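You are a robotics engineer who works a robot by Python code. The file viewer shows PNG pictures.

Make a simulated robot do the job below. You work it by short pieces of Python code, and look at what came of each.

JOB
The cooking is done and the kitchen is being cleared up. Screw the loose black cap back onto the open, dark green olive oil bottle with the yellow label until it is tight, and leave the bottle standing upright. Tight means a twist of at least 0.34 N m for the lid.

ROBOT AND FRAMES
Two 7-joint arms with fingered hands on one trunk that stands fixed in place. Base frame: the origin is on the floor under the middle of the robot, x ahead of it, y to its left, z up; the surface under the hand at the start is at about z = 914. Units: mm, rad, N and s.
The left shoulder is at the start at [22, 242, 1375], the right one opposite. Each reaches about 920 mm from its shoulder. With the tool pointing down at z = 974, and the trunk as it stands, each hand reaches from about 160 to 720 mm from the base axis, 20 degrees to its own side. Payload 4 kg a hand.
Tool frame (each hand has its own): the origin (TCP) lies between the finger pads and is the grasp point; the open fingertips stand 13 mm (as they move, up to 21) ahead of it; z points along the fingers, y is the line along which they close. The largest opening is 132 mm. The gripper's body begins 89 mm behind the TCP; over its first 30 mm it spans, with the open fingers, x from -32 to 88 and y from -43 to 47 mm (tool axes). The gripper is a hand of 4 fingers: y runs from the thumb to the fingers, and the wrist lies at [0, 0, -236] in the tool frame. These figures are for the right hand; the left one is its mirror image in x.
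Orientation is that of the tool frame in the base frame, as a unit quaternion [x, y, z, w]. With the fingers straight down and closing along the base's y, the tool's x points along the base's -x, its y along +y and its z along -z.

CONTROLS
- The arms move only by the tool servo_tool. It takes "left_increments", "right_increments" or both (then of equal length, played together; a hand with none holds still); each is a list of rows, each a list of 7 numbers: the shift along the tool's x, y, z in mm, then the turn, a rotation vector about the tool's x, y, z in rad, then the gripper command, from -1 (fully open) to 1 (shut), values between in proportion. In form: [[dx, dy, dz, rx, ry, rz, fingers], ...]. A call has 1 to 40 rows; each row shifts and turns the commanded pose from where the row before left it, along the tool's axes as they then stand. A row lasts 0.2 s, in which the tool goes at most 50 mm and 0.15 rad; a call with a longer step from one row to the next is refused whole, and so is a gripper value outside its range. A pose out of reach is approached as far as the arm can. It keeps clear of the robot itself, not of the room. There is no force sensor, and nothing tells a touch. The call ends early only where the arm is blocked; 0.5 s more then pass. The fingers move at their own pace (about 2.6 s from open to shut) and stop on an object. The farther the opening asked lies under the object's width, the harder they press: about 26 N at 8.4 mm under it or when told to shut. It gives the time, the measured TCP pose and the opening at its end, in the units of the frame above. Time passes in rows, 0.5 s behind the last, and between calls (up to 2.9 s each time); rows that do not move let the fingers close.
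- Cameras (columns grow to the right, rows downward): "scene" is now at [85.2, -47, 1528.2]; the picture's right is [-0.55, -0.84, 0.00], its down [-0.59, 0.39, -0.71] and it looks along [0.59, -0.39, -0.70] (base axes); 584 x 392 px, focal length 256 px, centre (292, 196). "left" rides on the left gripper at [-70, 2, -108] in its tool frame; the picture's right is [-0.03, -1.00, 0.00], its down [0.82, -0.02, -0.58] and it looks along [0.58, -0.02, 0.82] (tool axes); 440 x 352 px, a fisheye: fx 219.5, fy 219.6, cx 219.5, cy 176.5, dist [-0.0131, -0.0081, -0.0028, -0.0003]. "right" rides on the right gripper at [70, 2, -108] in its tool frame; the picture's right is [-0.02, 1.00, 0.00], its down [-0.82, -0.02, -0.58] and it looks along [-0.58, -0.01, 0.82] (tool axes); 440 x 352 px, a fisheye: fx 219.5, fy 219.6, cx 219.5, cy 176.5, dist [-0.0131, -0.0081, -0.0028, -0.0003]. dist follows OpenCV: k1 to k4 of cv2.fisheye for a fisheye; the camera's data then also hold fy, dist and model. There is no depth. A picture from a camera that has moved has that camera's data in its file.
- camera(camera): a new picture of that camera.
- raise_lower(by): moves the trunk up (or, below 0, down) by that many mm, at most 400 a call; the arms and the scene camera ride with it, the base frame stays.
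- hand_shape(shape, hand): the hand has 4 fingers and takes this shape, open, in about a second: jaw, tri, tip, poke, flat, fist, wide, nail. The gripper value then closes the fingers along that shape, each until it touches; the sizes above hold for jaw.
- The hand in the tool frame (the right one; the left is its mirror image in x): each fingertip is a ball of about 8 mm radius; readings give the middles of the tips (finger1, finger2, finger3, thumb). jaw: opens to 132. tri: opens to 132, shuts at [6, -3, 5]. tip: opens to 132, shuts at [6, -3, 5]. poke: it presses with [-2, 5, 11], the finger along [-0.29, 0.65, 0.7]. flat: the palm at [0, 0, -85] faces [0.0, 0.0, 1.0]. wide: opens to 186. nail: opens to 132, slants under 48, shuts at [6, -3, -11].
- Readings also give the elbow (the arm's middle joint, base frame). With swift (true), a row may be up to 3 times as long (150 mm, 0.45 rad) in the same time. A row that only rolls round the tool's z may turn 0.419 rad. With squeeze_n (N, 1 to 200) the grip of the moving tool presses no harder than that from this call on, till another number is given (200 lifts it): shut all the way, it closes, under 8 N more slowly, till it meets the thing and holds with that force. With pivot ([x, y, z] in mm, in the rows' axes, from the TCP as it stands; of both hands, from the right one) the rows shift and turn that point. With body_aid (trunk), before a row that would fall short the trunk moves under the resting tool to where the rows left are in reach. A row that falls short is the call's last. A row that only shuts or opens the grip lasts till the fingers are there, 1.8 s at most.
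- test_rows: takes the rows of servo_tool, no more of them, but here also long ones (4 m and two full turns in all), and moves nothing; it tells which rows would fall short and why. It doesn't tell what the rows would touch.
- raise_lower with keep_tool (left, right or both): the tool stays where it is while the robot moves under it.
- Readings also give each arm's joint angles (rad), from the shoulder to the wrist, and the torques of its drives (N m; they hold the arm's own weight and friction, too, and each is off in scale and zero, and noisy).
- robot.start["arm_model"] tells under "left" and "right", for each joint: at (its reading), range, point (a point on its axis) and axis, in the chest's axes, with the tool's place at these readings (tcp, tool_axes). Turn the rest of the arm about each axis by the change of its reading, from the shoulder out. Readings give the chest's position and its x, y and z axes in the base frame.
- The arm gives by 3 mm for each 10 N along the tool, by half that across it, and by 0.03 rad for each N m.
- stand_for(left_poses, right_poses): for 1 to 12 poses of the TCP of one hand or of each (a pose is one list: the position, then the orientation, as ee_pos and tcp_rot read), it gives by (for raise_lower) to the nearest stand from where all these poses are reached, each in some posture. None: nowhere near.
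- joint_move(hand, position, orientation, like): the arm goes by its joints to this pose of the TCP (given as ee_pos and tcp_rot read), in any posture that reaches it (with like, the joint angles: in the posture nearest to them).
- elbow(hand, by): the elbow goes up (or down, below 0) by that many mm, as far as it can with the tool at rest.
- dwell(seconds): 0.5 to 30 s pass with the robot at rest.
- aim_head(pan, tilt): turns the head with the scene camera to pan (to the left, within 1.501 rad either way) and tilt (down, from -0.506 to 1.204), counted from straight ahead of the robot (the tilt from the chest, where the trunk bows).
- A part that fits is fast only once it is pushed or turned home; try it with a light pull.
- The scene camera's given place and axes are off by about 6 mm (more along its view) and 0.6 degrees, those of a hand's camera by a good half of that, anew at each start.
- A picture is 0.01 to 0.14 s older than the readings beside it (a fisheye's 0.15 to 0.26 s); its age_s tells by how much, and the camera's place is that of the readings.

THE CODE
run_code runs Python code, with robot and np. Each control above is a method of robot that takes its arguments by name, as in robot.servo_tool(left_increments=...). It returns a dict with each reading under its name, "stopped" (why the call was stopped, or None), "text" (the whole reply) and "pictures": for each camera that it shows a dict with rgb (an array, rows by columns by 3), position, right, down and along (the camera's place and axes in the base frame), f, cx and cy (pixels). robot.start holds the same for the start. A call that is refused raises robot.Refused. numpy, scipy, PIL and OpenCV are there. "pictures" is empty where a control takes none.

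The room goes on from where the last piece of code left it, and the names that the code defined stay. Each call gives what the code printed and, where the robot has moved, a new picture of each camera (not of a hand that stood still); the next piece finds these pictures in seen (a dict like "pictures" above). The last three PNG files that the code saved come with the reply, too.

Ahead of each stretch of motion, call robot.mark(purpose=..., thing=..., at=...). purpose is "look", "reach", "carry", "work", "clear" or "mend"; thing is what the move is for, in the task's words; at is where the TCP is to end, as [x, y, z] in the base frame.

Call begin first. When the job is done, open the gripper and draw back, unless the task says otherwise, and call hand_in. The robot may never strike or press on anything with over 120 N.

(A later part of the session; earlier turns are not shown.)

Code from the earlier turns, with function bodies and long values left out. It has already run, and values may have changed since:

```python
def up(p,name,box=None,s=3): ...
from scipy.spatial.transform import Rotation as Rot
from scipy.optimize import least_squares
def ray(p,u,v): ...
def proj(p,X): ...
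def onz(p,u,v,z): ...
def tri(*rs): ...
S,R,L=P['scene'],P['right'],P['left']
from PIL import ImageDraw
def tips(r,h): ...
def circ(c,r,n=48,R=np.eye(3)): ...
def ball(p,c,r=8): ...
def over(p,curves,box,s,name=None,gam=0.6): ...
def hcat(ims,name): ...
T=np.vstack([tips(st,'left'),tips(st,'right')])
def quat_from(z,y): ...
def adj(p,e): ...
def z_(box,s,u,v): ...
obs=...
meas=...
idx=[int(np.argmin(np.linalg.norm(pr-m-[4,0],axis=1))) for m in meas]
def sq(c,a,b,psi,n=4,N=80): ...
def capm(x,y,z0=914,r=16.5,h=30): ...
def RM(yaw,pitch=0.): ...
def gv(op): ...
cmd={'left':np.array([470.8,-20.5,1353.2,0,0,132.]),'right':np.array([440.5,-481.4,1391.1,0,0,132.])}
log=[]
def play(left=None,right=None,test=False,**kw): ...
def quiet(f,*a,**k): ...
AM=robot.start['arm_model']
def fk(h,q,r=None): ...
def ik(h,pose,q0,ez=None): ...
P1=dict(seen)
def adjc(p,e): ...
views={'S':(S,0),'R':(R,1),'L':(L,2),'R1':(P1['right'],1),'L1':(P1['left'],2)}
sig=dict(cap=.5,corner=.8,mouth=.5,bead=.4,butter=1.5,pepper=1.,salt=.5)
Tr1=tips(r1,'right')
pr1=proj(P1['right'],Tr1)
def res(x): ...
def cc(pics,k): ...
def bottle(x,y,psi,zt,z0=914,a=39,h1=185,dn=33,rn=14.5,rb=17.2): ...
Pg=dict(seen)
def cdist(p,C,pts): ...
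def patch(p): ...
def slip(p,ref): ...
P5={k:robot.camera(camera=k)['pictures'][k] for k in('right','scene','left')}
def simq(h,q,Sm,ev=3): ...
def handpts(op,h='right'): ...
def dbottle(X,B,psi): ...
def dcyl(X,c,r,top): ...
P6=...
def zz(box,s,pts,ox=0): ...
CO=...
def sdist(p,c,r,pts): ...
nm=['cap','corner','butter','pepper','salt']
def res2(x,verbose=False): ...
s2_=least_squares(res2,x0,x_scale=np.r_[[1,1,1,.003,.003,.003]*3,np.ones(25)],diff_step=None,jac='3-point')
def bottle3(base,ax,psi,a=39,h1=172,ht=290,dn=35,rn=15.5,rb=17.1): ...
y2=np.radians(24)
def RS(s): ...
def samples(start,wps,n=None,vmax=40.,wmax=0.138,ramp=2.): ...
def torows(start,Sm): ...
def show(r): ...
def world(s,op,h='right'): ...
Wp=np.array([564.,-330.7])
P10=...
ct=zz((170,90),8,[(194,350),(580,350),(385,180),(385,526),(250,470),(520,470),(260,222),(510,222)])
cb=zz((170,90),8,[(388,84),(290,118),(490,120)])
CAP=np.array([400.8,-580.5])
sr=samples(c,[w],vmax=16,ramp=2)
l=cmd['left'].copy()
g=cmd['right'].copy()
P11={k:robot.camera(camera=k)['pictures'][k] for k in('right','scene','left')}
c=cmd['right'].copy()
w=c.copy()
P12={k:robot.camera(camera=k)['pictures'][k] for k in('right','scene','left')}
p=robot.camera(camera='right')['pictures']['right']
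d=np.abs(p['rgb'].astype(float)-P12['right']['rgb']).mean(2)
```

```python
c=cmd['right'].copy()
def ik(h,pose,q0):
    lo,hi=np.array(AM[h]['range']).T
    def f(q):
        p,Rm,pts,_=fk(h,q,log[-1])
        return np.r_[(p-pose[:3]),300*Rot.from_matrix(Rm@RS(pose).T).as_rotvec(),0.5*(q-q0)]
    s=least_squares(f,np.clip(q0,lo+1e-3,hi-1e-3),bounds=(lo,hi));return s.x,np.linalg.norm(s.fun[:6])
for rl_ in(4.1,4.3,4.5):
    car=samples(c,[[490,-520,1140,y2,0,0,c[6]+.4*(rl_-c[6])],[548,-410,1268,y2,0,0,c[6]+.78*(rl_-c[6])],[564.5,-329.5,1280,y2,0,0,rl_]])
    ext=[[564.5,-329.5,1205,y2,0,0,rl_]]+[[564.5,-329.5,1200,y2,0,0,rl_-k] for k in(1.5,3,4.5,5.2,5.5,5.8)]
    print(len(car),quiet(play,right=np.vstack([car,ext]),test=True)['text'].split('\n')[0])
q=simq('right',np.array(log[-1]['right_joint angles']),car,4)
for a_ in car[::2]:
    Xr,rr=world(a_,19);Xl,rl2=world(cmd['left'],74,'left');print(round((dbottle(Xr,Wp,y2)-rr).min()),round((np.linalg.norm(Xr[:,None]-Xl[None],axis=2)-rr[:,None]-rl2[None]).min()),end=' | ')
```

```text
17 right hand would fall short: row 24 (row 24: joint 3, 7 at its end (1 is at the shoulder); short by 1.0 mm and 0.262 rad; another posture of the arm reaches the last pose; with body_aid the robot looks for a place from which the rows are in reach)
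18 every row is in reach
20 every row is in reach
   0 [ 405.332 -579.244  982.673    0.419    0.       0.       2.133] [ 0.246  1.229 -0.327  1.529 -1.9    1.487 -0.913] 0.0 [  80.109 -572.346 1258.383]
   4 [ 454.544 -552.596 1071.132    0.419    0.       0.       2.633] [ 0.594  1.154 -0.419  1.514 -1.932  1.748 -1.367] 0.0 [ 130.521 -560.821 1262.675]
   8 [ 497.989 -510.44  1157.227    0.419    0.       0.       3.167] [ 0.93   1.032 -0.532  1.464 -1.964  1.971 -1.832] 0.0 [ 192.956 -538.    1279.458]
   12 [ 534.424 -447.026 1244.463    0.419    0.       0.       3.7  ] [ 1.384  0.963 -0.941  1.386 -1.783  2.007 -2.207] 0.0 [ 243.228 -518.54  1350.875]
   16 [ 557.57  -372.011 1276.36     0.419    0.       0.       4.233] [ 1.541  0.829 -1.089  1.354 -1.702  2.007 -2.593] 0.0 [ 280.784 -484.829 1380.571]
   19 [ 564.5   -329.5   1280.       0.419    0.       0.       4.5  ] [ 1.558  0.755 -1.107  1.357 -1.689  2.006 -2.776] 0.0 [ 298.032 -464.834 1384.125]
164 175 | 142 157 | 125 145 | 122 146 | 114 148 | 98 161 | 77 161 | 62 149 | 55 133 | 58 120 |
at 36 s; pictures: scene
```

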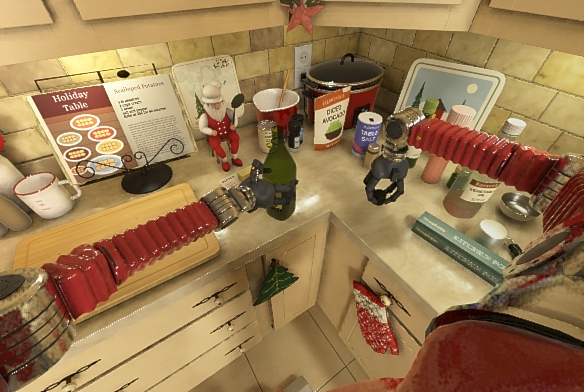

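```python
rl_=4.4
car=samples(c,[[490,-520,1140,y2,0,0,c[6]+.4*(rl_-c[6])],[548,-410,1262,y2,0,0,c[6]+.78*(rl_-c[6])],[564.5,-329.5,1275,y2,0,0,rl_]])
robot.mark(purpose='carry',thing='black cap',at=[564.5,-329.5,1275])
r=play(right=car)
P13={k:robot.camera(camera=k)['pictures'][k] for k in('right','scene','left')}
M1=bottle3([564.5,-329.5,914],[0,0,1],y2)
hcat([over(P13['right'],M1,(160,70,275,215),7,gam=.5),over(cc(P13,'scene'),M1,(245,70,315,160),11)],'a.png')
```

```text
t 40.3 stopped None
left pos [563.2, -329.1, 1035.6] err [ 0.217 -0.684  3.6  ] roterr [-0.002 -0.003 -0.002] open 73.9
   q [1.164, -0.182, -1.742, 0.939, -2.407, 0.089, -1.007] tau [23.97, -6.13, 5.03, 2.99, -0.26, -0.61, -0.12] elbow [335.6, 147.6, 1233.1]
   tips [[-17.7, 46.3, 5.3], [17.8, 46.9, 4.9], [18.0, -44.9, 5.0], [-19.4, -45.2, 4.4]]
right pos [563.4, -329.4, 1276.3] err [-1.1  0.1  1.3] roterr [0.    0.    0.004] open 17.9
   q [1.731, 0.806, -1.408, 1.375, -1.518, 1.859, -2.665] tau [19.18, -1.85, 6.72, -0.24, 0.25, 0.16, 0.15] elbow [286.9, -473.8, 1420.9]
   tips [[17.6, 15.1, 4.4], [-17.9, 16.2, 5.1], [-17.8, -17.0, 3.9], [17.5, -14.7, 3.9]]
at 40 s; pictures: scene, right, a.png
```

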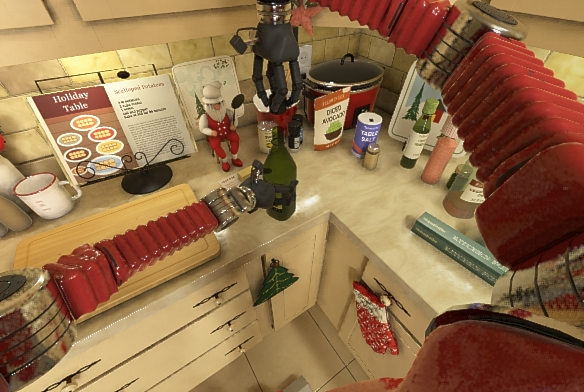

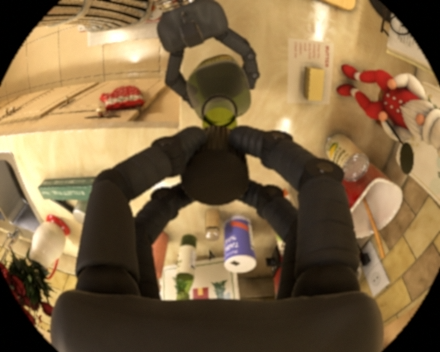

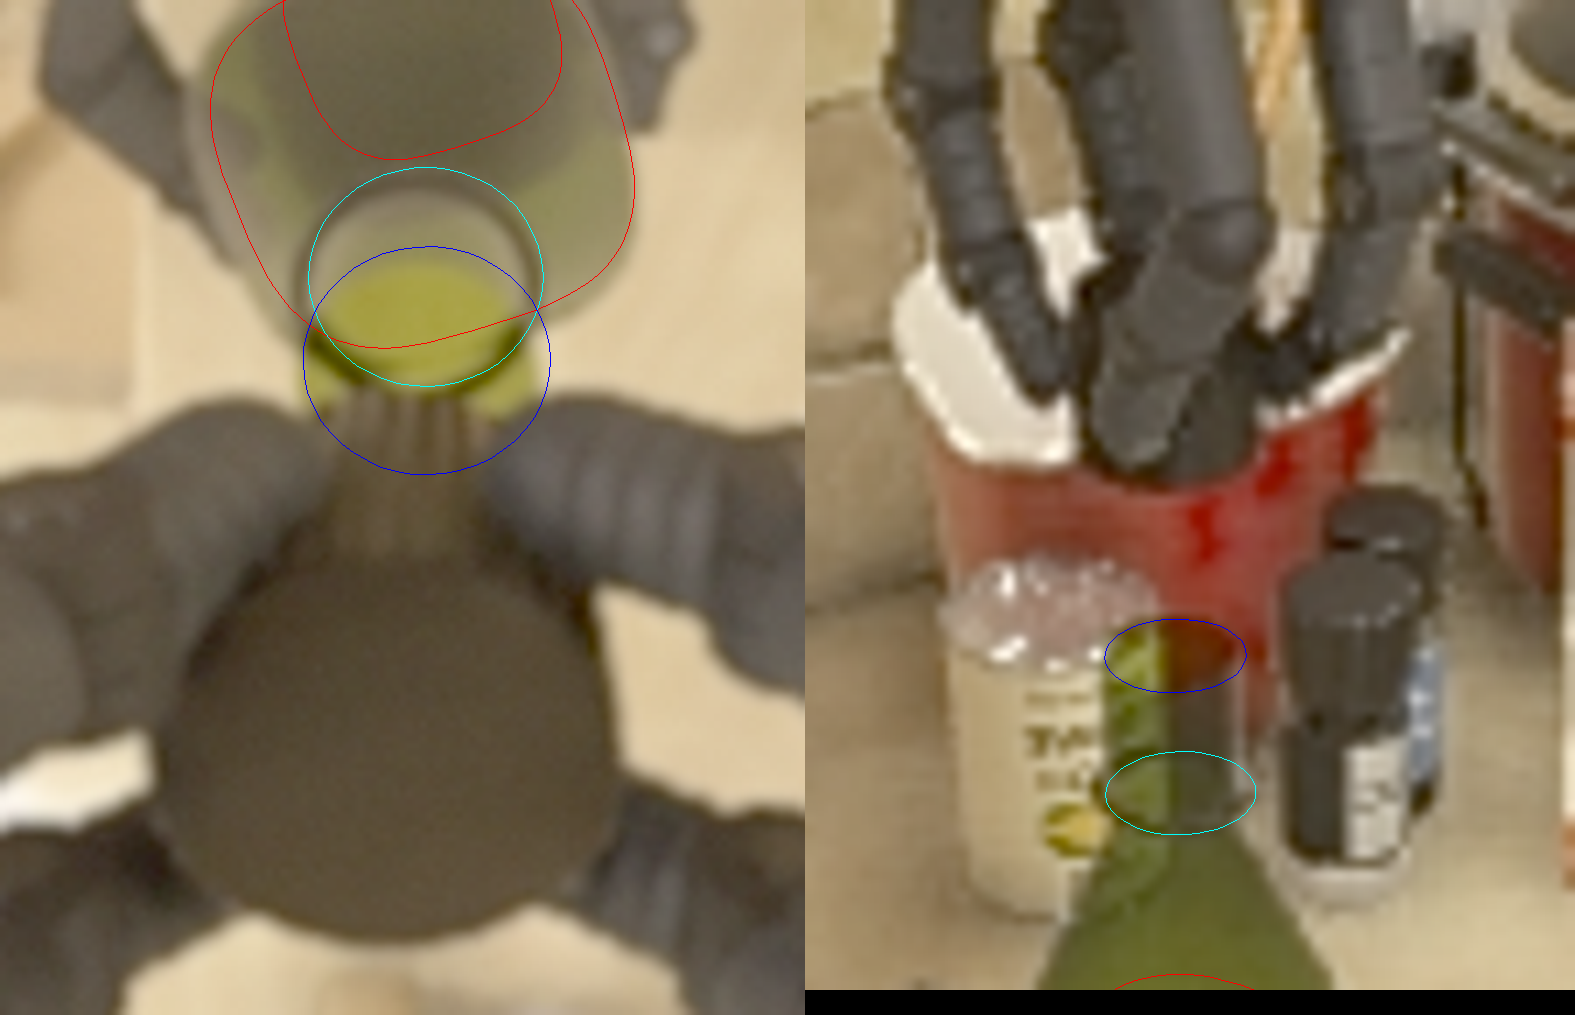

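```python
from scipy.ndimage import map_coordinates,gaussian_filter
def refine(p,pts,cen,mode,w=2.0):
    im=gaussian_filter((p['rgb']/255.)**0.7,(0.5,0.5,0));out=[]
    for q in pts:
        n=q-cen;n/=np.linalg.norm(n);t=np.array([-n[1],n[0]]);s=np.arange(-w-1,w+1.01,.1)
        pr=np.array([np.mean([map_coordinates(im[...,ch],[(q[1]+s*n[1]+k*t[1]),(q[0]+s*n[0]+k*t[0])],order=3) for k in(-1,0,1)],0) for ch in range(3)])
        v=-pr.sum(0) if mode=='ring' else np.linalg.norm(np.gradient(pr,axis=1),axis=0)
        v[abs(s)>w]=-9;out.append(q+s[np.argmax(v)]*n)
    return np.array(out)
p=P13['right'];bx=(160,70)
b13=refine(p,zz(bx,7,[(302,290),(530,280),(415,181),(335,212),(497,208),(330,355),(362,380),(510,345),(475,378)]),z_(bx,7,416,288),'ring')
m13=refine(p,zz(bx,7,[(420,262),(296,375),(541,370),(350,283),(485,280)]),z_(bx,7,418,375),'edge')
t13=refine(p,zz(bx,7,[(153,765),(620,755),(388,944),(280,920),(505,918),(400,552),(450,560)]),z_(bx,7,388,750),'edge')
u13=refine(p,zz(bx,7,[(400,392),(350,401),(455,398)]),z_(bx,7,400,580),'edge')
s13=refine(p,zz(bx,7,[(596,605),(606,660),(615,710)]),z_(bx,7,0,760),'edge')
p=P11['right'];bx=(150,100)
t11=refine(p,zz(bx,7,[(232,545),(707,535),(468,738),(350,712),(590,708),(465,357)]),z_(bx,7,468,548),'edge')
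u11=refine(p,zz(bx,7,[(468,183),(405,193),(525,191)]),z_(bx,7,468,350),'edge')
p=P10['right']
t10=refine(p,ct,z_((170,90),8,387,352),'edge');u10=refine(p,cb,z_((170,90),8,388,240),'edge')
def dots(p,ptsl,box,s):
    im=over(p,[],box,s,gam=.5);d=ImageDraw.Draw(im)
    for q in np.vstack(ptsl):
        u,v=(q+.5-np.array(box[:2]))*s;d.ellipse([u-2,v-2,u+2,v+2],fill='red')
    return im
hcat([dots(P13['right'],[b13,m13,t13,u13,s13],(170,85,265,215),7),dots(P11['right'],[t11,u11],(170,115,265,215),7),dots(P10['right'],[t10,u10],(185,90,255,165),7)],'a.png')
```

```text
at 40 s; pictures: a.png
```

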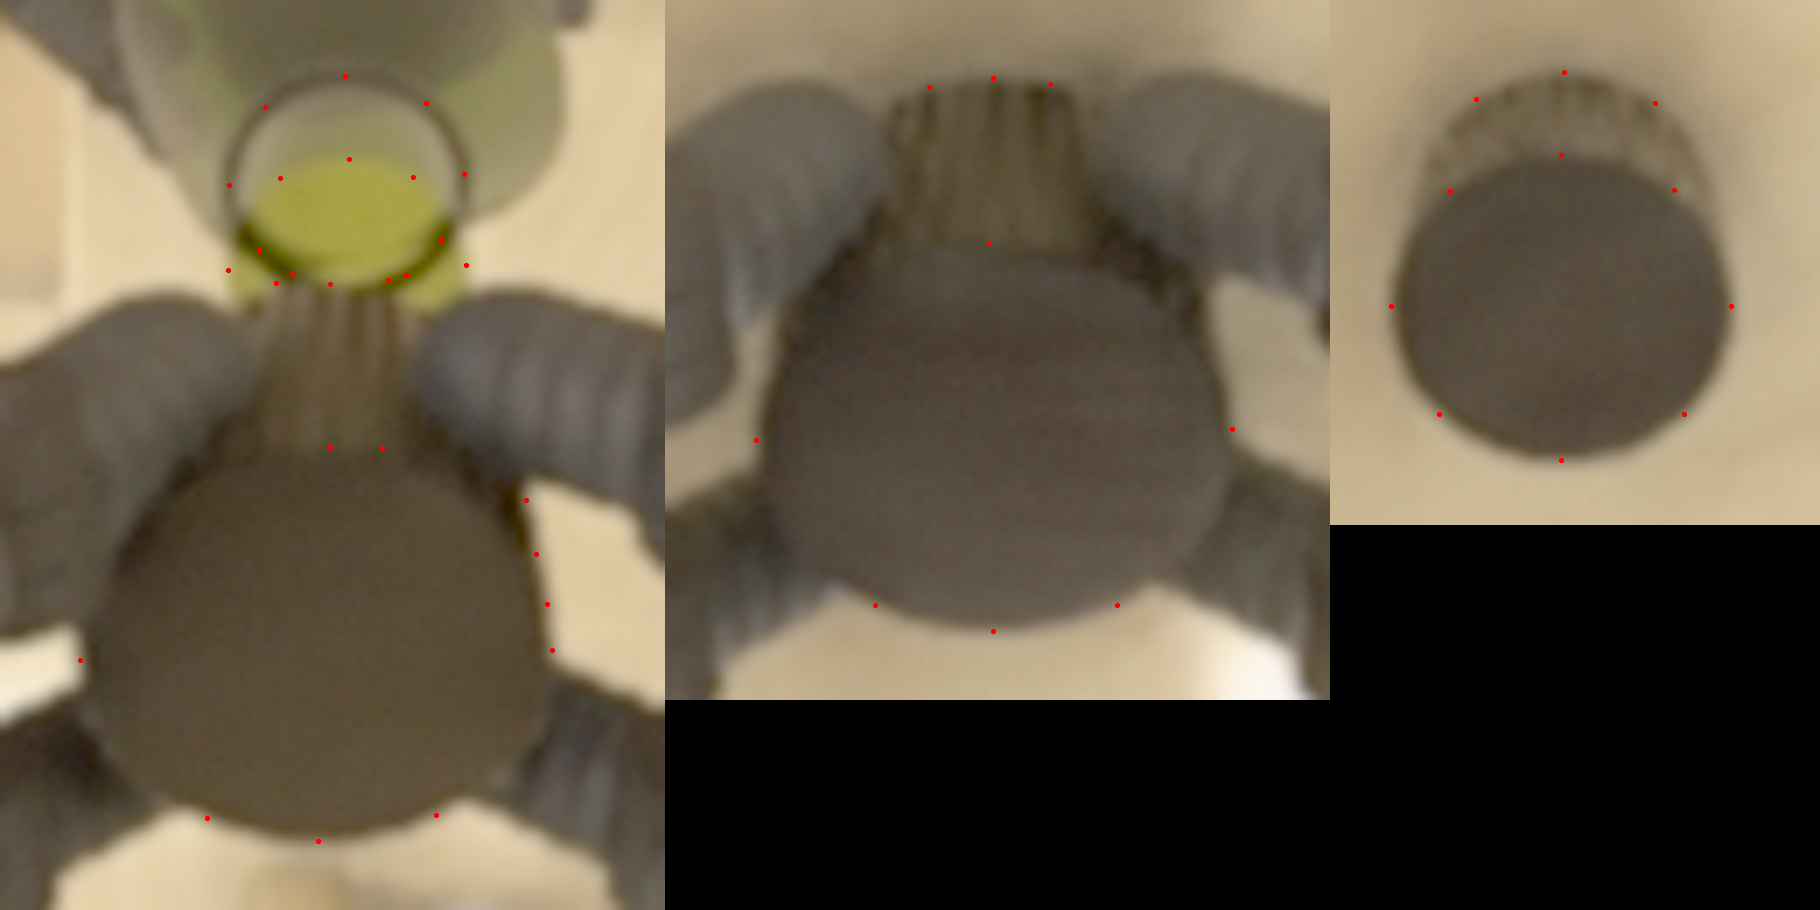

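```python
def sdist(p,c,r,pts,Rm=np.eye(3)):
    # signed pixel-like distance: intersect ray with circle plane, radial error scaled to px
    out=[];n=Rm[:,2]
    for q in pts:
        o,d=ray(p,*q);t=(np.array(c)-o)@n/(d@n);X=o+t*d;v=X-c;rr=np.linalg.norm(v);u=v/rr
        tg=np.cross(n,u);m=np.cross(d,tg);m/=np.linalg.norm(m)
        out.append((rr-r)*abs(u@m)*p['f']/t)
    return np.array(out)
def raycyl(p,q,c,axv,r):
    o,d=ray(p,*q);m=np.cross(d,axv);m/=np.linalg.norm(m)
    return (abs((np.array(c)-o)@m)-r)*p['f']/np.linalg.norm(np.array(c)-o)
rv=[R,P1['right'],Pg['right'],P5['right'],P6['right'],P10['right'],P11['right'],P13['right']]
rid={id(p):i for i,p in enumerate(rv)}
CO2=CO+[(P13['right'],1,3,'b',b13,.4),(P13['right'],1,3,'m',m13,.5),
 (P13['scene'],0,3,'b',zz((245,70),11,[(1099,795),(1248,790),(1175,754)],805),.6),(P13['scene'],0,3,'m',zz((245,70),11,[(1102,655),(1243,660),(1175,620)],805),.6)]
def unpack(x):
    o={};k=0
    for n,m in(('e',18),('X',15),('B',8),('n',4),('cap',4),('c11',2),('c13',5),('nu',6*len(rv))): o[n]=x[k:k+m];k+=m
    return o
def camx(u,p,ci):
    q=adjc(p,u['e'][6*ci:6*ci+6])
    if id(p) in rid: i=rid[id(p)];q=adj(q,u['nu'][6*i:6*i+6])
    return q
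def res3(x,verbose=False):
    u=unpack(x);r=[]
    C={c:camx(u,p,i) for c,(p,i) in views.items()}
    X=u['X'].reshape(-1,3);Bs=u['B'].reshape(4,2);zb,rb_,zm,rm=u['n'];cx,cy,ch,cr=u['cap']
    for n,Xi in zip(nm,X):
        for c,uv in obs[n].items(): r+=list((proj(C[c],Xi)[0]-uv)/(sig[n]*1.3))
    r+=list((X[0]-[cx,cy,914+ch/2])/1.)
    r+=list((proj(C['S'],np.r_[Bs[0],zb])[0]-obs['bead']['S'])/.6)+list((proj(C['S'],np.r_[Bs[0],zm])[0]-obs['mouth']['S'])/.8)
    for p,ci,bi,k,pts,sg in CO2:
        d=sdist(camx(u,p,ci),np.r_[Bs[bi],zb if k=='b' else zm],rb_ if k=='b' else rm,pts)
        if verbose:print(bi,k,d)
        r+=list(d/sg)
    p10,p11,p13=[camx(u,p,1) for p in rv[5:8]]
    Rc=Rot.from_rotvec([u['c13'][3],u['c13'][4],0]).as_matrix();top=u['c13'][:3];bot=top-ch*Rc[:,2]
    ds=[sdist(p10,np.r_[cx,cy,914+ch],cr,t10),sdist(p10,np.r_[cx,cy,914],cr,u10),sdist(p11,np.r_[u['c11'],914+ch],cr,t11),sdist(p11,np.r_[u['c11'],914],cr,u11),
        sdist(p13,top,cr,t13,Rc),sdist(p13,bot,cr,u13[:1],Rc),np.array([raycyl(p13,q,top,Rc[:,2],cr) for q in s13])]
    for d in ds:
        if verbose:print('cap',d)
        r+=list(d/.4)
    r+=list((u['c11']-[cx,cy])/1.)+list(u['c13'][3:]/.08)+[((top[2]-1276.3)-(914+ch-937.6))/1.]
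    r+=list((u['c11']-np.array([400.4,-580.3])-0.9*np.array([np.cos(2.52),np.sin(2.52)]))/1.2)
    r+=list(sdist(camx(u,P13['scene'],0),bot,cr,zz((245,70),11,[(1170,488)],805),Rc)/.6)
    r+=[raycyl(camx(u,P13['scene'],0),z_((245,70),11,1257-805,425),top,Rc[:,2],cr)/.7]
    for i,m in zip(idx,meas): r+=list((proj(C['S'],T[i])[0]-m)/1.5)
    r+=list(((proj(adjc(P1['right'],u['e'][6:12]),Tr1)-pr1-[-0.9,0.6])/2).ravel())
    e=u['e'];r+=list(e[:3]/4)+list(e[3:6]/0.008)
    for o in(6,12): r+=list(e[o:o+3]/2.2)+list(e[o+3:o+6]/0.005)
    r+=[(X[1,2]-914)/2]+list((Bs[0]-Bs[2])/1.5)
    r+=list((u['nu'].reshape(-1,6)/[.6,.6,.6,.002,.002,.002]).ravel())
    return np.array(r)
x0=np.r_[s2_.x[:33],s2_.x[33:39],564,-330,s2_.x[39:43],400.8,-580.5,33,18,400.5,-580.3,563.4,-329.4,1286,0,0,np.zeros(6*len(rv))]
sc=np.r_[[1,1,1,.003,.003,.003]*3,np.ones(15+8+4+4+2+3),.01,.01,[1,1,1,.003,.003,.003]*len(rv)]
s3=least_squares(lambda y:res3(x0+y*sc),np.zeros(len(x0)),diff_step=None,max_nfev=15);x3=x0+s3.x*sc
u3=unpack(x3);sd=unpack(np.sqrt(np.diag(np.linalg.inv(s3.jac.T@s3.jac)))*sc)
print(s3.cost,len(s3.fun))
for k in u3:
    if k!='nu':print(k,u3[k],'\n   sd',sd[k])
print(u3['nu'].reshape(-1,6));res3(x3,True)
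Rc=Rot.from_rotvec([u3['c13'][3],u3['c13'][4],0]).as_matrix();bot=u3['c13'][:3]-u3['cap'][2]*Rc[:,2];print('cap bottom',bot,'neck',u3['B'][6:])
```

```text
55.12608248919591 239
e [ 3.594 -1.569  6.215 -0.001  0.006 -0.    -0.028  0.159 -1.187 -0.     0.005  0.001  1.444 -0.898  0.933  0.001  0.002 -0.004] 
   sd [2.371 2.015 1.404 0.003 0.003 0.003 0.681 0.624 1.067 0.002 0.003 0.003 1.748 1.715 1.918 0.004 0.003 0.004]
X [ 399.86  -580.536  931.027  481.269 -463.034  914.112  769.765 -317.208  927.33   574.548 -729.392 1000.831  635.896 -759.236 1073.54 ] 
   sd [0.817 0.89  0.899 1.563 2.062 1.702 8.051 4.549 9.608 4.069 5.241 8.89  2.081 2.759 2.715]
B [ 498.966 -519.63   497.588 -496.795  500.08  -518.593  564.706 -329.86 ] 
   sd [0.584 0.61  0.683 0.712 0.783 0.797 0.786 0.696]
n [1169.52    16.827 1204.303   15.171] 
   sd [0.793 0.116 0.803 0.133]
cap [ 400.047 -580.361   33.479   18.671] 
   sd [0.678 0.67  0.486 0.164]
c11 [ 400.042 -580.834] 
   sd [0.653 0.637]
c13 [ 561.889 -329.683 1287.925   -0.034   -0.003] 
   sd [0.742 0.76  0.786 0.009 0.016]
[[ 0.066  0.198  0.014  0.001  0.     0.001]
 [ 0.217 -0.232 -0.222 -0.001 -0.    -0.   ]
 [-0.178 -0.166  0.008 -0.001  0.     0.   ]
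 [ 0.088  0.108 -0.098  0.    -0.     0.   ]
 [-0.467 -0.748  1.086  0.003 -0.002 -0.   ]
 [-0.069 -0.234  1.414 -0.     0.001  0.   ]
 [-0.092  0.435 -1.331 -0.001 -0.001 -0.   ]
 [ 0.264  0.564 -0.66   0.001 -0.     0.   ]]
0 b [-0.108 -0.042 -0.304  0.063]
0 m [ 0.144 -0.014 -0.346  0.338]
0 b [ 0.403  0.19  -0.124  0.005]
0 m [-0.07   0.286  0.536  0.526]
2 b [-0.306 -0.034  0.128]
2 m [ 0.625  0.268 -0.513 -0.339]
1 b [0.587 0.298 0.021 0.036 0.013 0.102 0.541]
1 m [ 0.036 -0.381]
1 b [-0.081 -0.177 -0.126 -0.566]
1 m [ 0.663 -0.33  -0.054  0.334]
1 b [-1.351  0.702 -0.449  0.07 ]
1 m [0.1]
3 b [ 0.416  0.319 -0.139  0.016  0.09  -0.231 -0.33  -0.371  0.108]
3 m [-0.317 -0.108 -0.244 -0.305 -0.329]
3 b [ 0.493 -0.387 -0.217]
3 m [ 0.181  0.096 -0.012]
cap [-0.289 -0.478 -0.263 -0.763 -0.455 -0.508 -0.058  0.081]
cap [-0.389 -0.519 -0.375]
cap [0.494 0.536 0.176 0.294 0.401 0.657]
cap [-0.22   0.048  0.016]
cap [-0.055 -0.028  0.162  0.177  0.246 -0.359  0.561]
cap [0.25]
cap [ 0.031 -0.161 -0.102]
cap bottom [ 561.985 -330.814 1254.465] neck [ 564.706 -329.86 ]
at 40 s; pictures: none, as the robot has not moved
```

```python
E=dict(scene=u3['e'][:6],right=u3['e'][6:12],left=u3['e'][12:18])
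ZB,RB,ZM,RN=u3['n'];CH,CR=u3['cap'][2:]
c=cmd['right'].copy();w=c.copy();w[:2]+=[2.7,0.6];w[2]=1230
robot.mark(purpose='carry',thing='black cap',at=[float(w[0]),float(w[1]),1198])
m=w.copy();m[2]=1248
r=play(right=samples(c,[m,w],n=5,ramp=2.5))
P14={k:robot.camera(camera=k)['pictures'][k] for k in('right','scene','left')}
NK=np.array([564.5,-330.3])
M1=[(circ([*NK,ZB],RB),'cyan'),(circ([*NK,ZM],RN),'blue'),circ([*NK,r['right_ee_pos'][2]-21.2],CR),circ([*NK,r['right_ee_pos'][2]-21.2+CH],CR)]
hcat([over(cc(P14,'right'),M1,(165,85,270,215),8,gam=.5),over(cc(P14,'scene'),M1,(255,90,305,155),16,gam=.5)],'a.png')
```

```text
t 41.6 stopped None
left pos [563.2, -329.1, 1035.6] err [ 0.217 -0.684  3.6  ] roterr [-0.001 -0.002  0.002] open 73.9
   q [1.166, -0.18, -1.738, 0.944, -2.409, 0.094, -1.007] tau [24.14, -6.3, 4.73, 2.48, -0.25, -0.55, -0.06] elbow [333.1, 149.4, 1230.8]
   tips [[-17.7, 46.3, 5.3], [17.8, 46.9, 4.9], [18.0, -44.9, 5.0], [-19.4, -45.2, 4.4]]
right pos [567.4, -328.1, 1231.1] err [0.2 0.8 1.1] roterr [0.001 0.001 0.001] open 18.6
   q [1.682, 0.82, -1.459, 1.405, -1.532, 1.77, -2.658] tau [19.51, -1.12, 7.05, -0.13, 0.12, 0.09, 0.09] elbow [283.1, -478.2, 1401.4]
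   tips [[17.6, 15.1, 4.4], [-18.1, 16.2, 3.8], [-17.8, -17.0, 3.9], [17.5, -14.7, 3.9]]
at 42 s; pictures: scene, right, a.png
```

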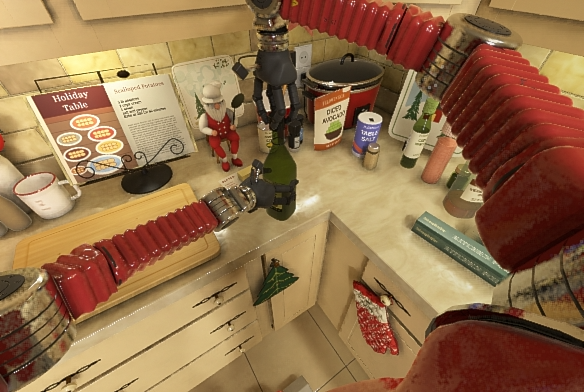

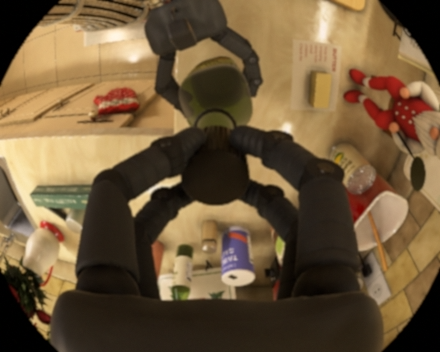

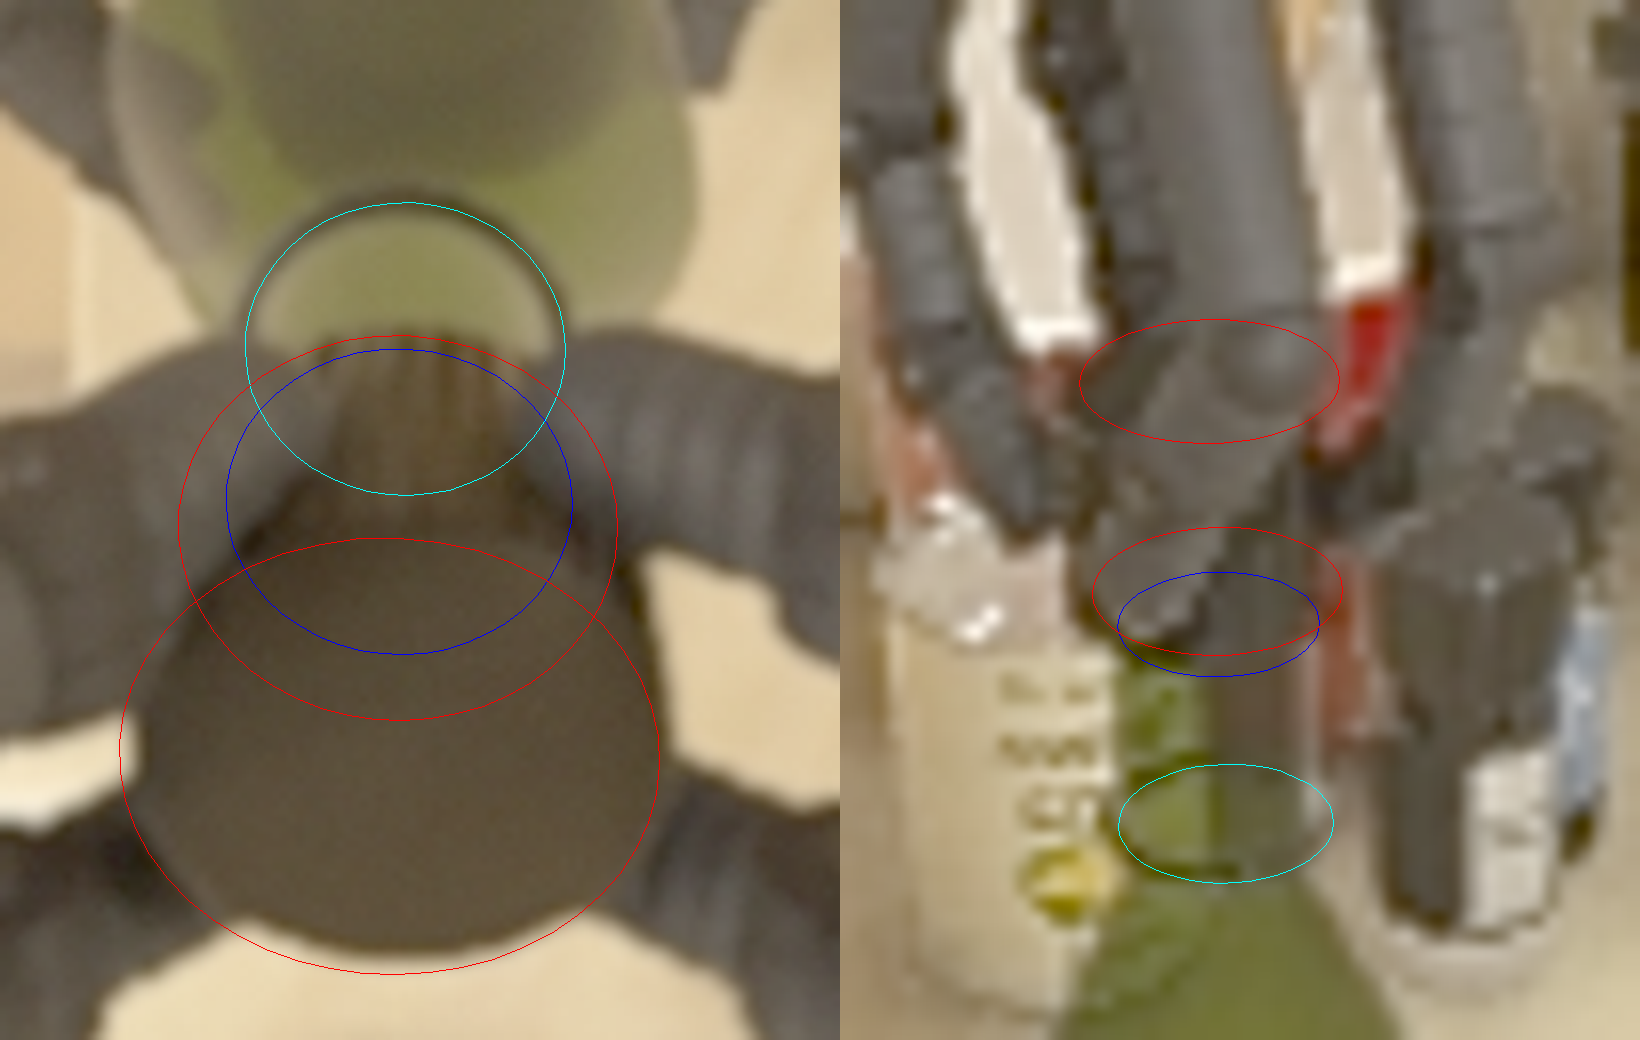

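```python
c=cmd['right'].copy();m=c.copy();m[:2]+=[-1.2,-1.2];m[2]=1227.5;w=m.copy();w[2]=1216
r=play(right=np.vstack([m,samples(m,[w],n=4,ramp=1.5)]))
P15={k:robot.camera(camera=k)['pictures'][k] for k in('right','scene','left')}
def capover(Px,r,name='a.png',ref=None):
    zt=r['right_ee_pos'][2]
    M1=[(circ([*NK,ZB],RB),'cyan'),circ([*NK,zt-21.2],CR),circ([*NK,zt-21.2+CH],CR)]
    ims=[over(cc(Px,'right'),M1,(165,85,270,215),6,gam=.5),over(cc(Px,'scene'),M1,(255,90,305,155),12,gam=.5)]
    if ref is not None: ims=[over(ref['right'],[],(165,85,270,215),6,gam=.5)]+ims
    hcat(ims,name)
capover(P15,r,ref=P14)
```

```text
t 43.0 stopped None
left pos [563.2, -329.1, 1035.6] err [ 0.217 -0.684  3.6  ] roterr [-0.001 -0.002  0.002] open 73.9
   q [1.166, -0.18, -1.738, 0.944, -2.409, 0.094, -1.007] tau [24.46, -5.88, 4.91, 2.98, -0.36, -0.63, -0.06] elbow [333.1, 149.4, 1230.8]
   tips [[-17.7, 46.3, 5.3], [17.8, 46.9, 4.9], [18.0, -44.9, 5.0], [-19.4, -45.2, 4.4]]
right pos [566.3, -329.4, 1217.4] err [0.3 0.7 1.4] roterr [0.001 0.001 0.001] open 18.6
   q [1.66, 0.834, -1.463, 1.422, -1.541, 1.747, -2.655] tau [18.99, -1.01, 6.79, -0.29, 0.12, 0.09, 0.09] elbow [279.9, -484.5, 1399.7]
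   tips [[17.6, 15.1, 4.4], [-18.1, 16.2, 3.8], [-17.8, -17.0, 3.9], [17.5, -14.7, 3.9]]
at 43 s; pictures: scene, right, a.png
```

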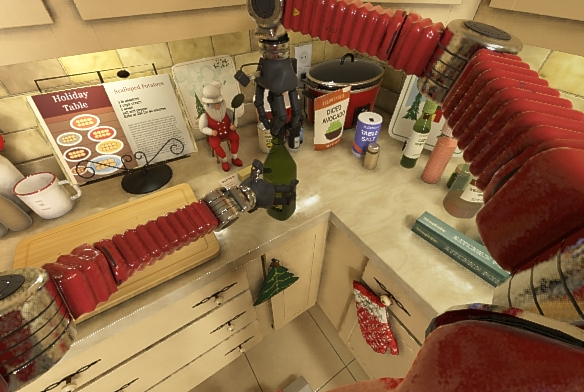

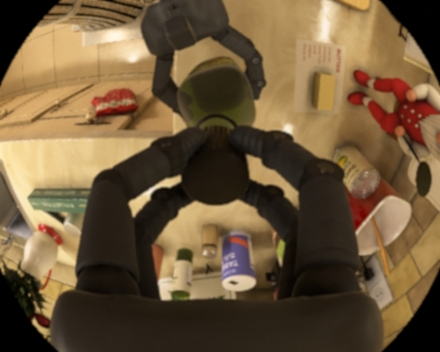

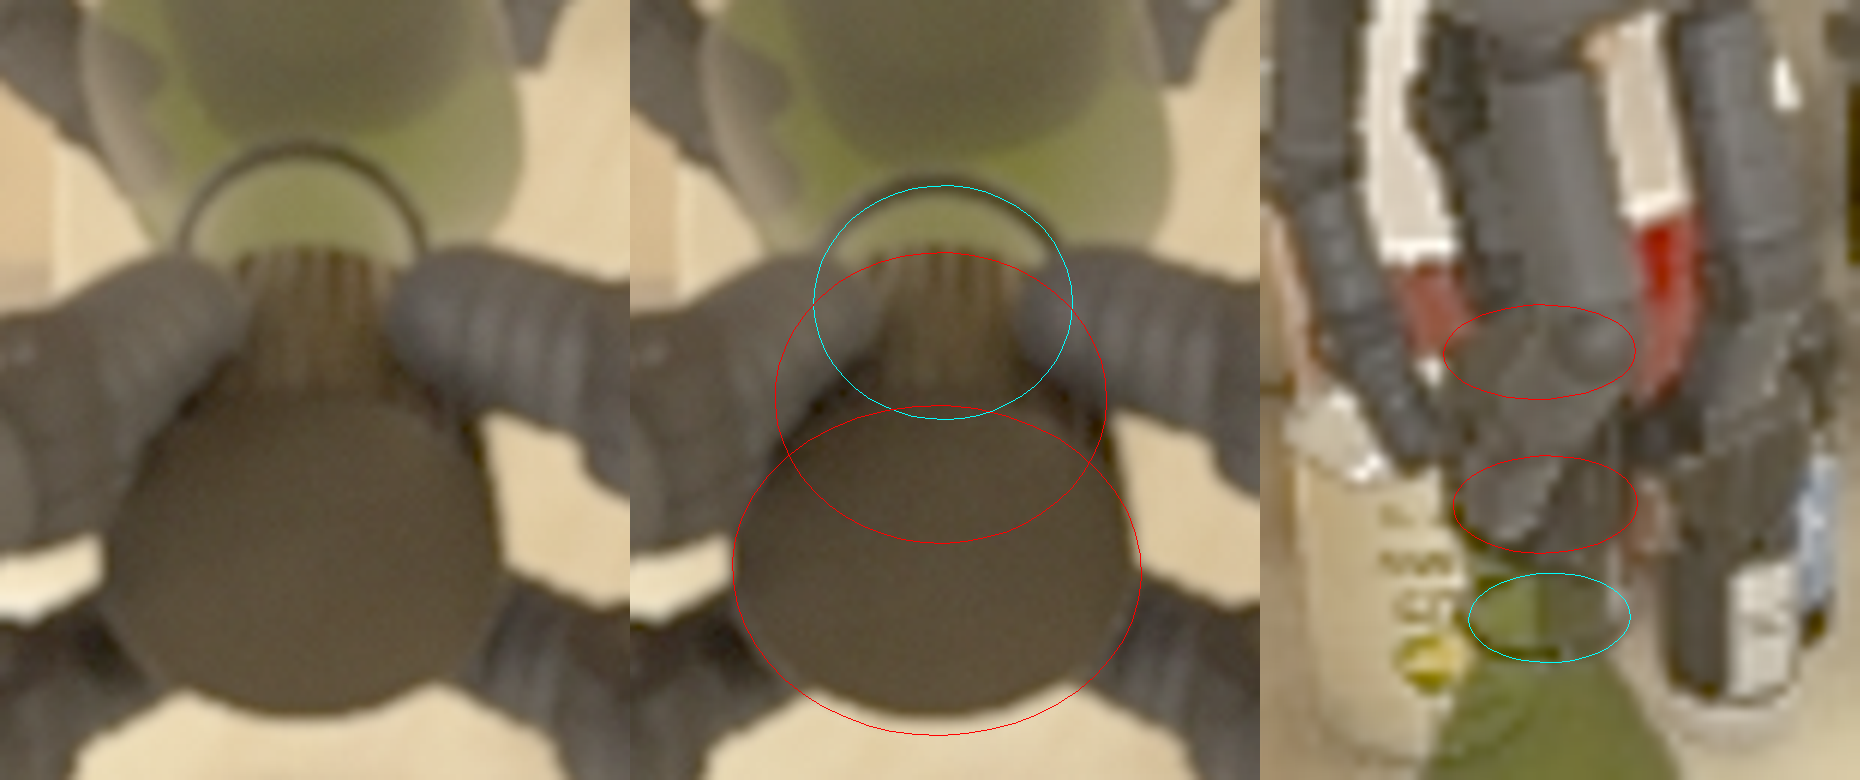

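```python
c=cmd['right'].copy();w=c.copy();w[2]=1197;w[1]-=0.4
r=play(right=samples(c,[w],n=5,ramp=1.5))
P16={k:robot.camera(camera=k)['pictures'][k] for k in('right','scene','left')}
capover(P16,r,ref=P15)
```

```text
t 44.5 stopped None
left pos [563.2, -329.2, 1035.7] err [ 0.217 -0.784  3.7  ] roterr [-0.    -0.004  0.003] open 73.9
   q [1.168, -0.182, -1.742, 0.941, -2.407, 0.093, -1.005] tau [23.44, -5.77, 5.05, 3.43, -0.34, -0.63, -0.09] elbow [333.2, 147.7, 1232.2]
   tips [[-17.7, 46.3, 5.3], [17.8, 46.9, 4.9], [18.0, -44.9, 5.0], [-19.4, -45.2, 4.4]]
right pos [565.8, -329.0, 1200.2] err [-0.2  1.5  3.2] roterr [0.003 0.    0.004] open 18.5
   q [1.634, 0.84, -1.468, 1.433, -1.553, 1.717, -2.655] tau [16.83, 0.57, 5.09, -0.84, -0.44, 0.36, 0.01] elbow [279.6, -485.9, 1389.4]
   tips [[17.6, 15.1, 4.4], [-17.9, 14.8, 4.2], [-17.8, -17.0, 3.9], [18.4, -14.1, 3.5]]
at 44 s; pictures: scene, right, a.png
```

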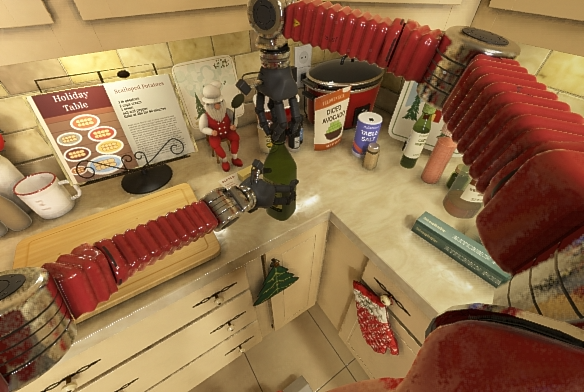

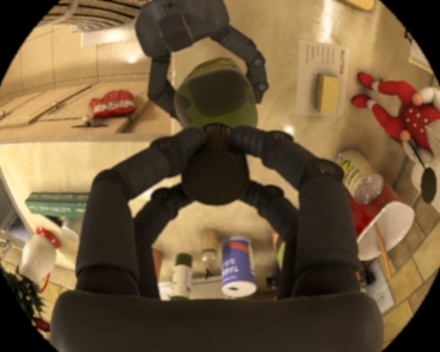

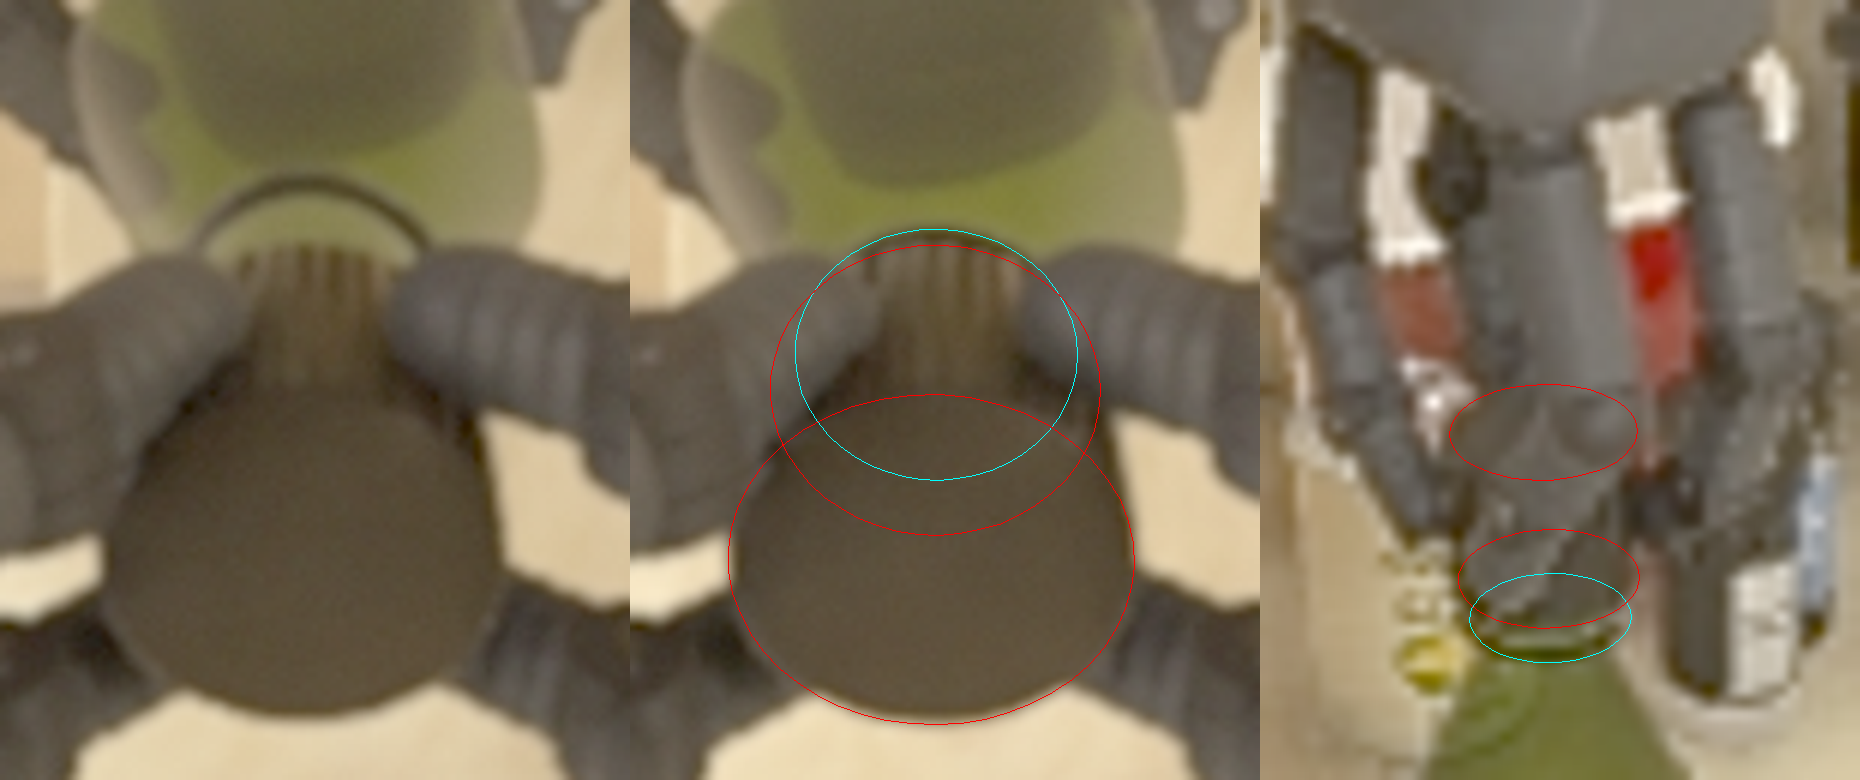

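```python
OFF=np.array([-1.1,-1.5,0.])
def screw(c,ang,pitch=0.55,n=None,ramp=1.5,off=None,step=0.145):
    off=OFF if off is None else off
    ax=c[:3]+RS(c)@off
    n=n or int(np.ceil(abs(ang)/step+ramp))
    k=np.arange(n)+.5; w=np.minimum(1,np.minimum(k,n-k)/ramp); t=np.cumsum(w)/w.sum()*ang
    out=[]
    for a_ in t:
        s=c.copy();s[6]-=a_;s[:3]=ax-RS(s)@off;s[2]-=pitch*a_;out.append(s)
    return np.array(out)
c=cmd['right'].copy();roll0=c[6]
sw=screw(c,2.8)
robot.mark(purpose='work',thing='black cap',at=[float(v) for v in sw[-1][:3]])
r=play(right=sw)
P17={k:robot.camera(camera=k)['pictures'][k] for k in('right','scene','left')}
capover(P17,r,ref=P16)
```

```text
t 49.2 stopped None
left pos [563.0, -329.3, 1035.7] err [ 0.017 -0.884  3.7  ] roterr [ 0.002 -0.002 -0.002] open 73.9
   q [1.162, -0.188, -1.752, 0.925, -2.402, 0.082, -1.005] tau [23.56, -7.48, 5.18, 2.74, -0.37, -0.62, -0.07] elbow [332.5, 145.2, 1234.6]
   tips [[-17.7, 46.3, 5.3], [17.8, 46.9, 4.9], [18.0, -44.9, 5.0], [-17.9, -44.6, 5.2]]
right pos [562.7, -331.0, 1199.9] err [-1.05   2.394  4.44 ] roterr [ 0.003 -0.002 -0.004] open 18.8
   q [1.62, 0.855, -1.468, 1.452, -1.557, 1.702, 0.155] tau [15.74, 1.45, 4.74, -1.01, -0.59, 0.48, 0.13] elbow [275.5, -488.6, 1393.9]
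   tips [[17.7, 13.1, 3.8], [-17.9, 14.8, 4.2], [-17.8, -17.0, 3.9], [19.0, -13.0, 4.0]]
at 49 s; pictures: scene, right, a.png
```

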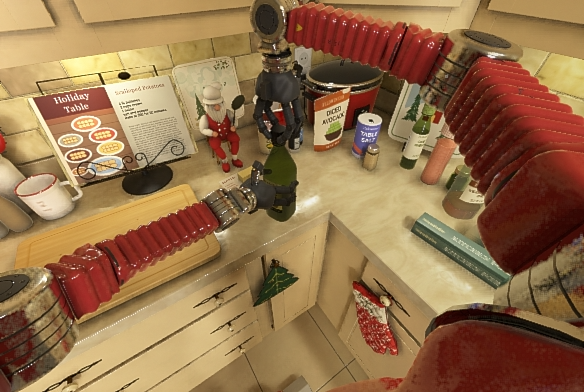

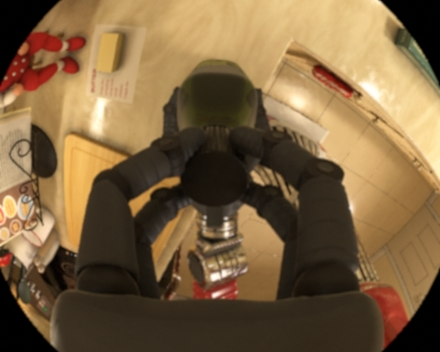

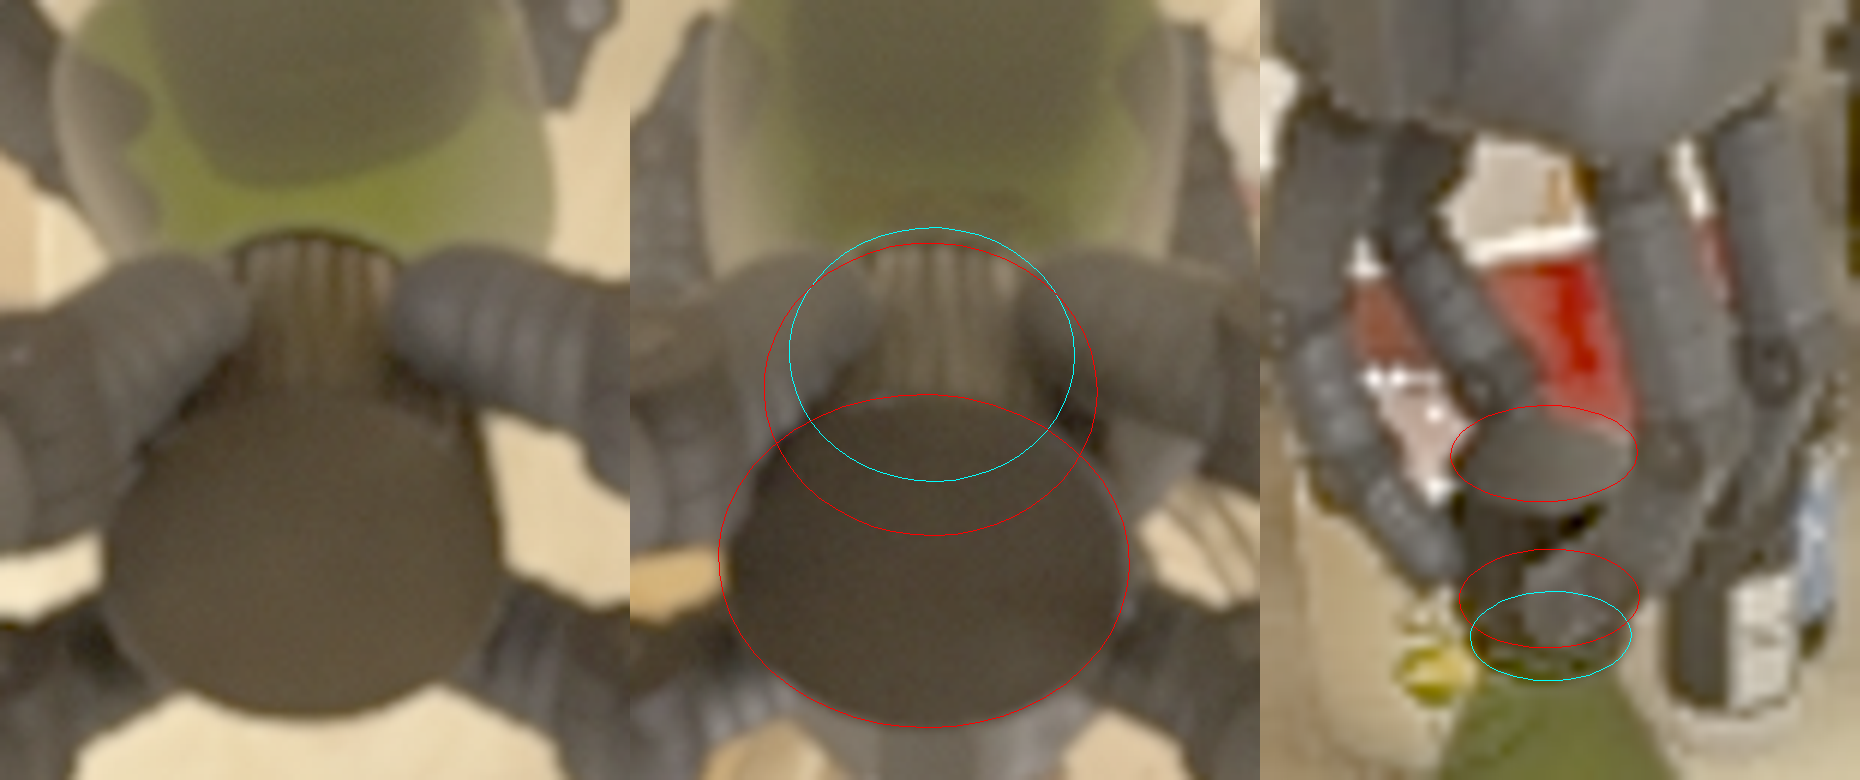

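```python
c=cmd['right'].copy()
sw=screw(c,2.7,pitch=0.25)
t=quiet(play,right=sw,test=True);print(t['text'].split('\n')[0])
robot.mark(purpose='work',thing='black cap',at=[float(v) for v in sw[-1][:3]])
r=play(right=sw)
P18={k:robot.camera(camera=k)['pictures'][k] for k in('right','scene','left')}
capover(P18,r,ref=P17)
```

```text
every row is in reach
t 54.5 stopped None
left pos [565.2, -326.5, 1042.0] err [ 2.217  1.916 10.   ] roterr [-0.007  0.004 -0.014] open 71.5
   q [1.211, -0.185, -1.81, 0.932, -2.37, 0.044, -0.958] tau [12.87, -7.04, -1.26, 3.32, -0.14, 0.74, -0.01] elbow [341.5, 147.8, 1244.5]
   tips [[-18.0, 43.2, 5.8], [17.5, 50.4, 4.9], [17.5, -41.7, 3.4], [-18.8, -41.1, 4.0]]
right pos [562.7, -326.8, 1198.4] err [-2.015  3.095  3.615] roterr [0.008 0.004 0.021] open 17.8
   q [1.628, 0.845, -1.473, 1.438, -1.546, 1.707, 2.827] tau [16.01, 0.8, 4.44, -2.38, -1.45, -0.43, 0.82] elbow [278.6, -486.4, 1393.6]
   tips [[16.8, 10.7, 2.0], [-17.8, 15.8, 3.4], [-18.1, -20.3, 6.1], [19.0, -13.0, 4.0]]
at 54 s; pictures: scene, right, left, a.png
```

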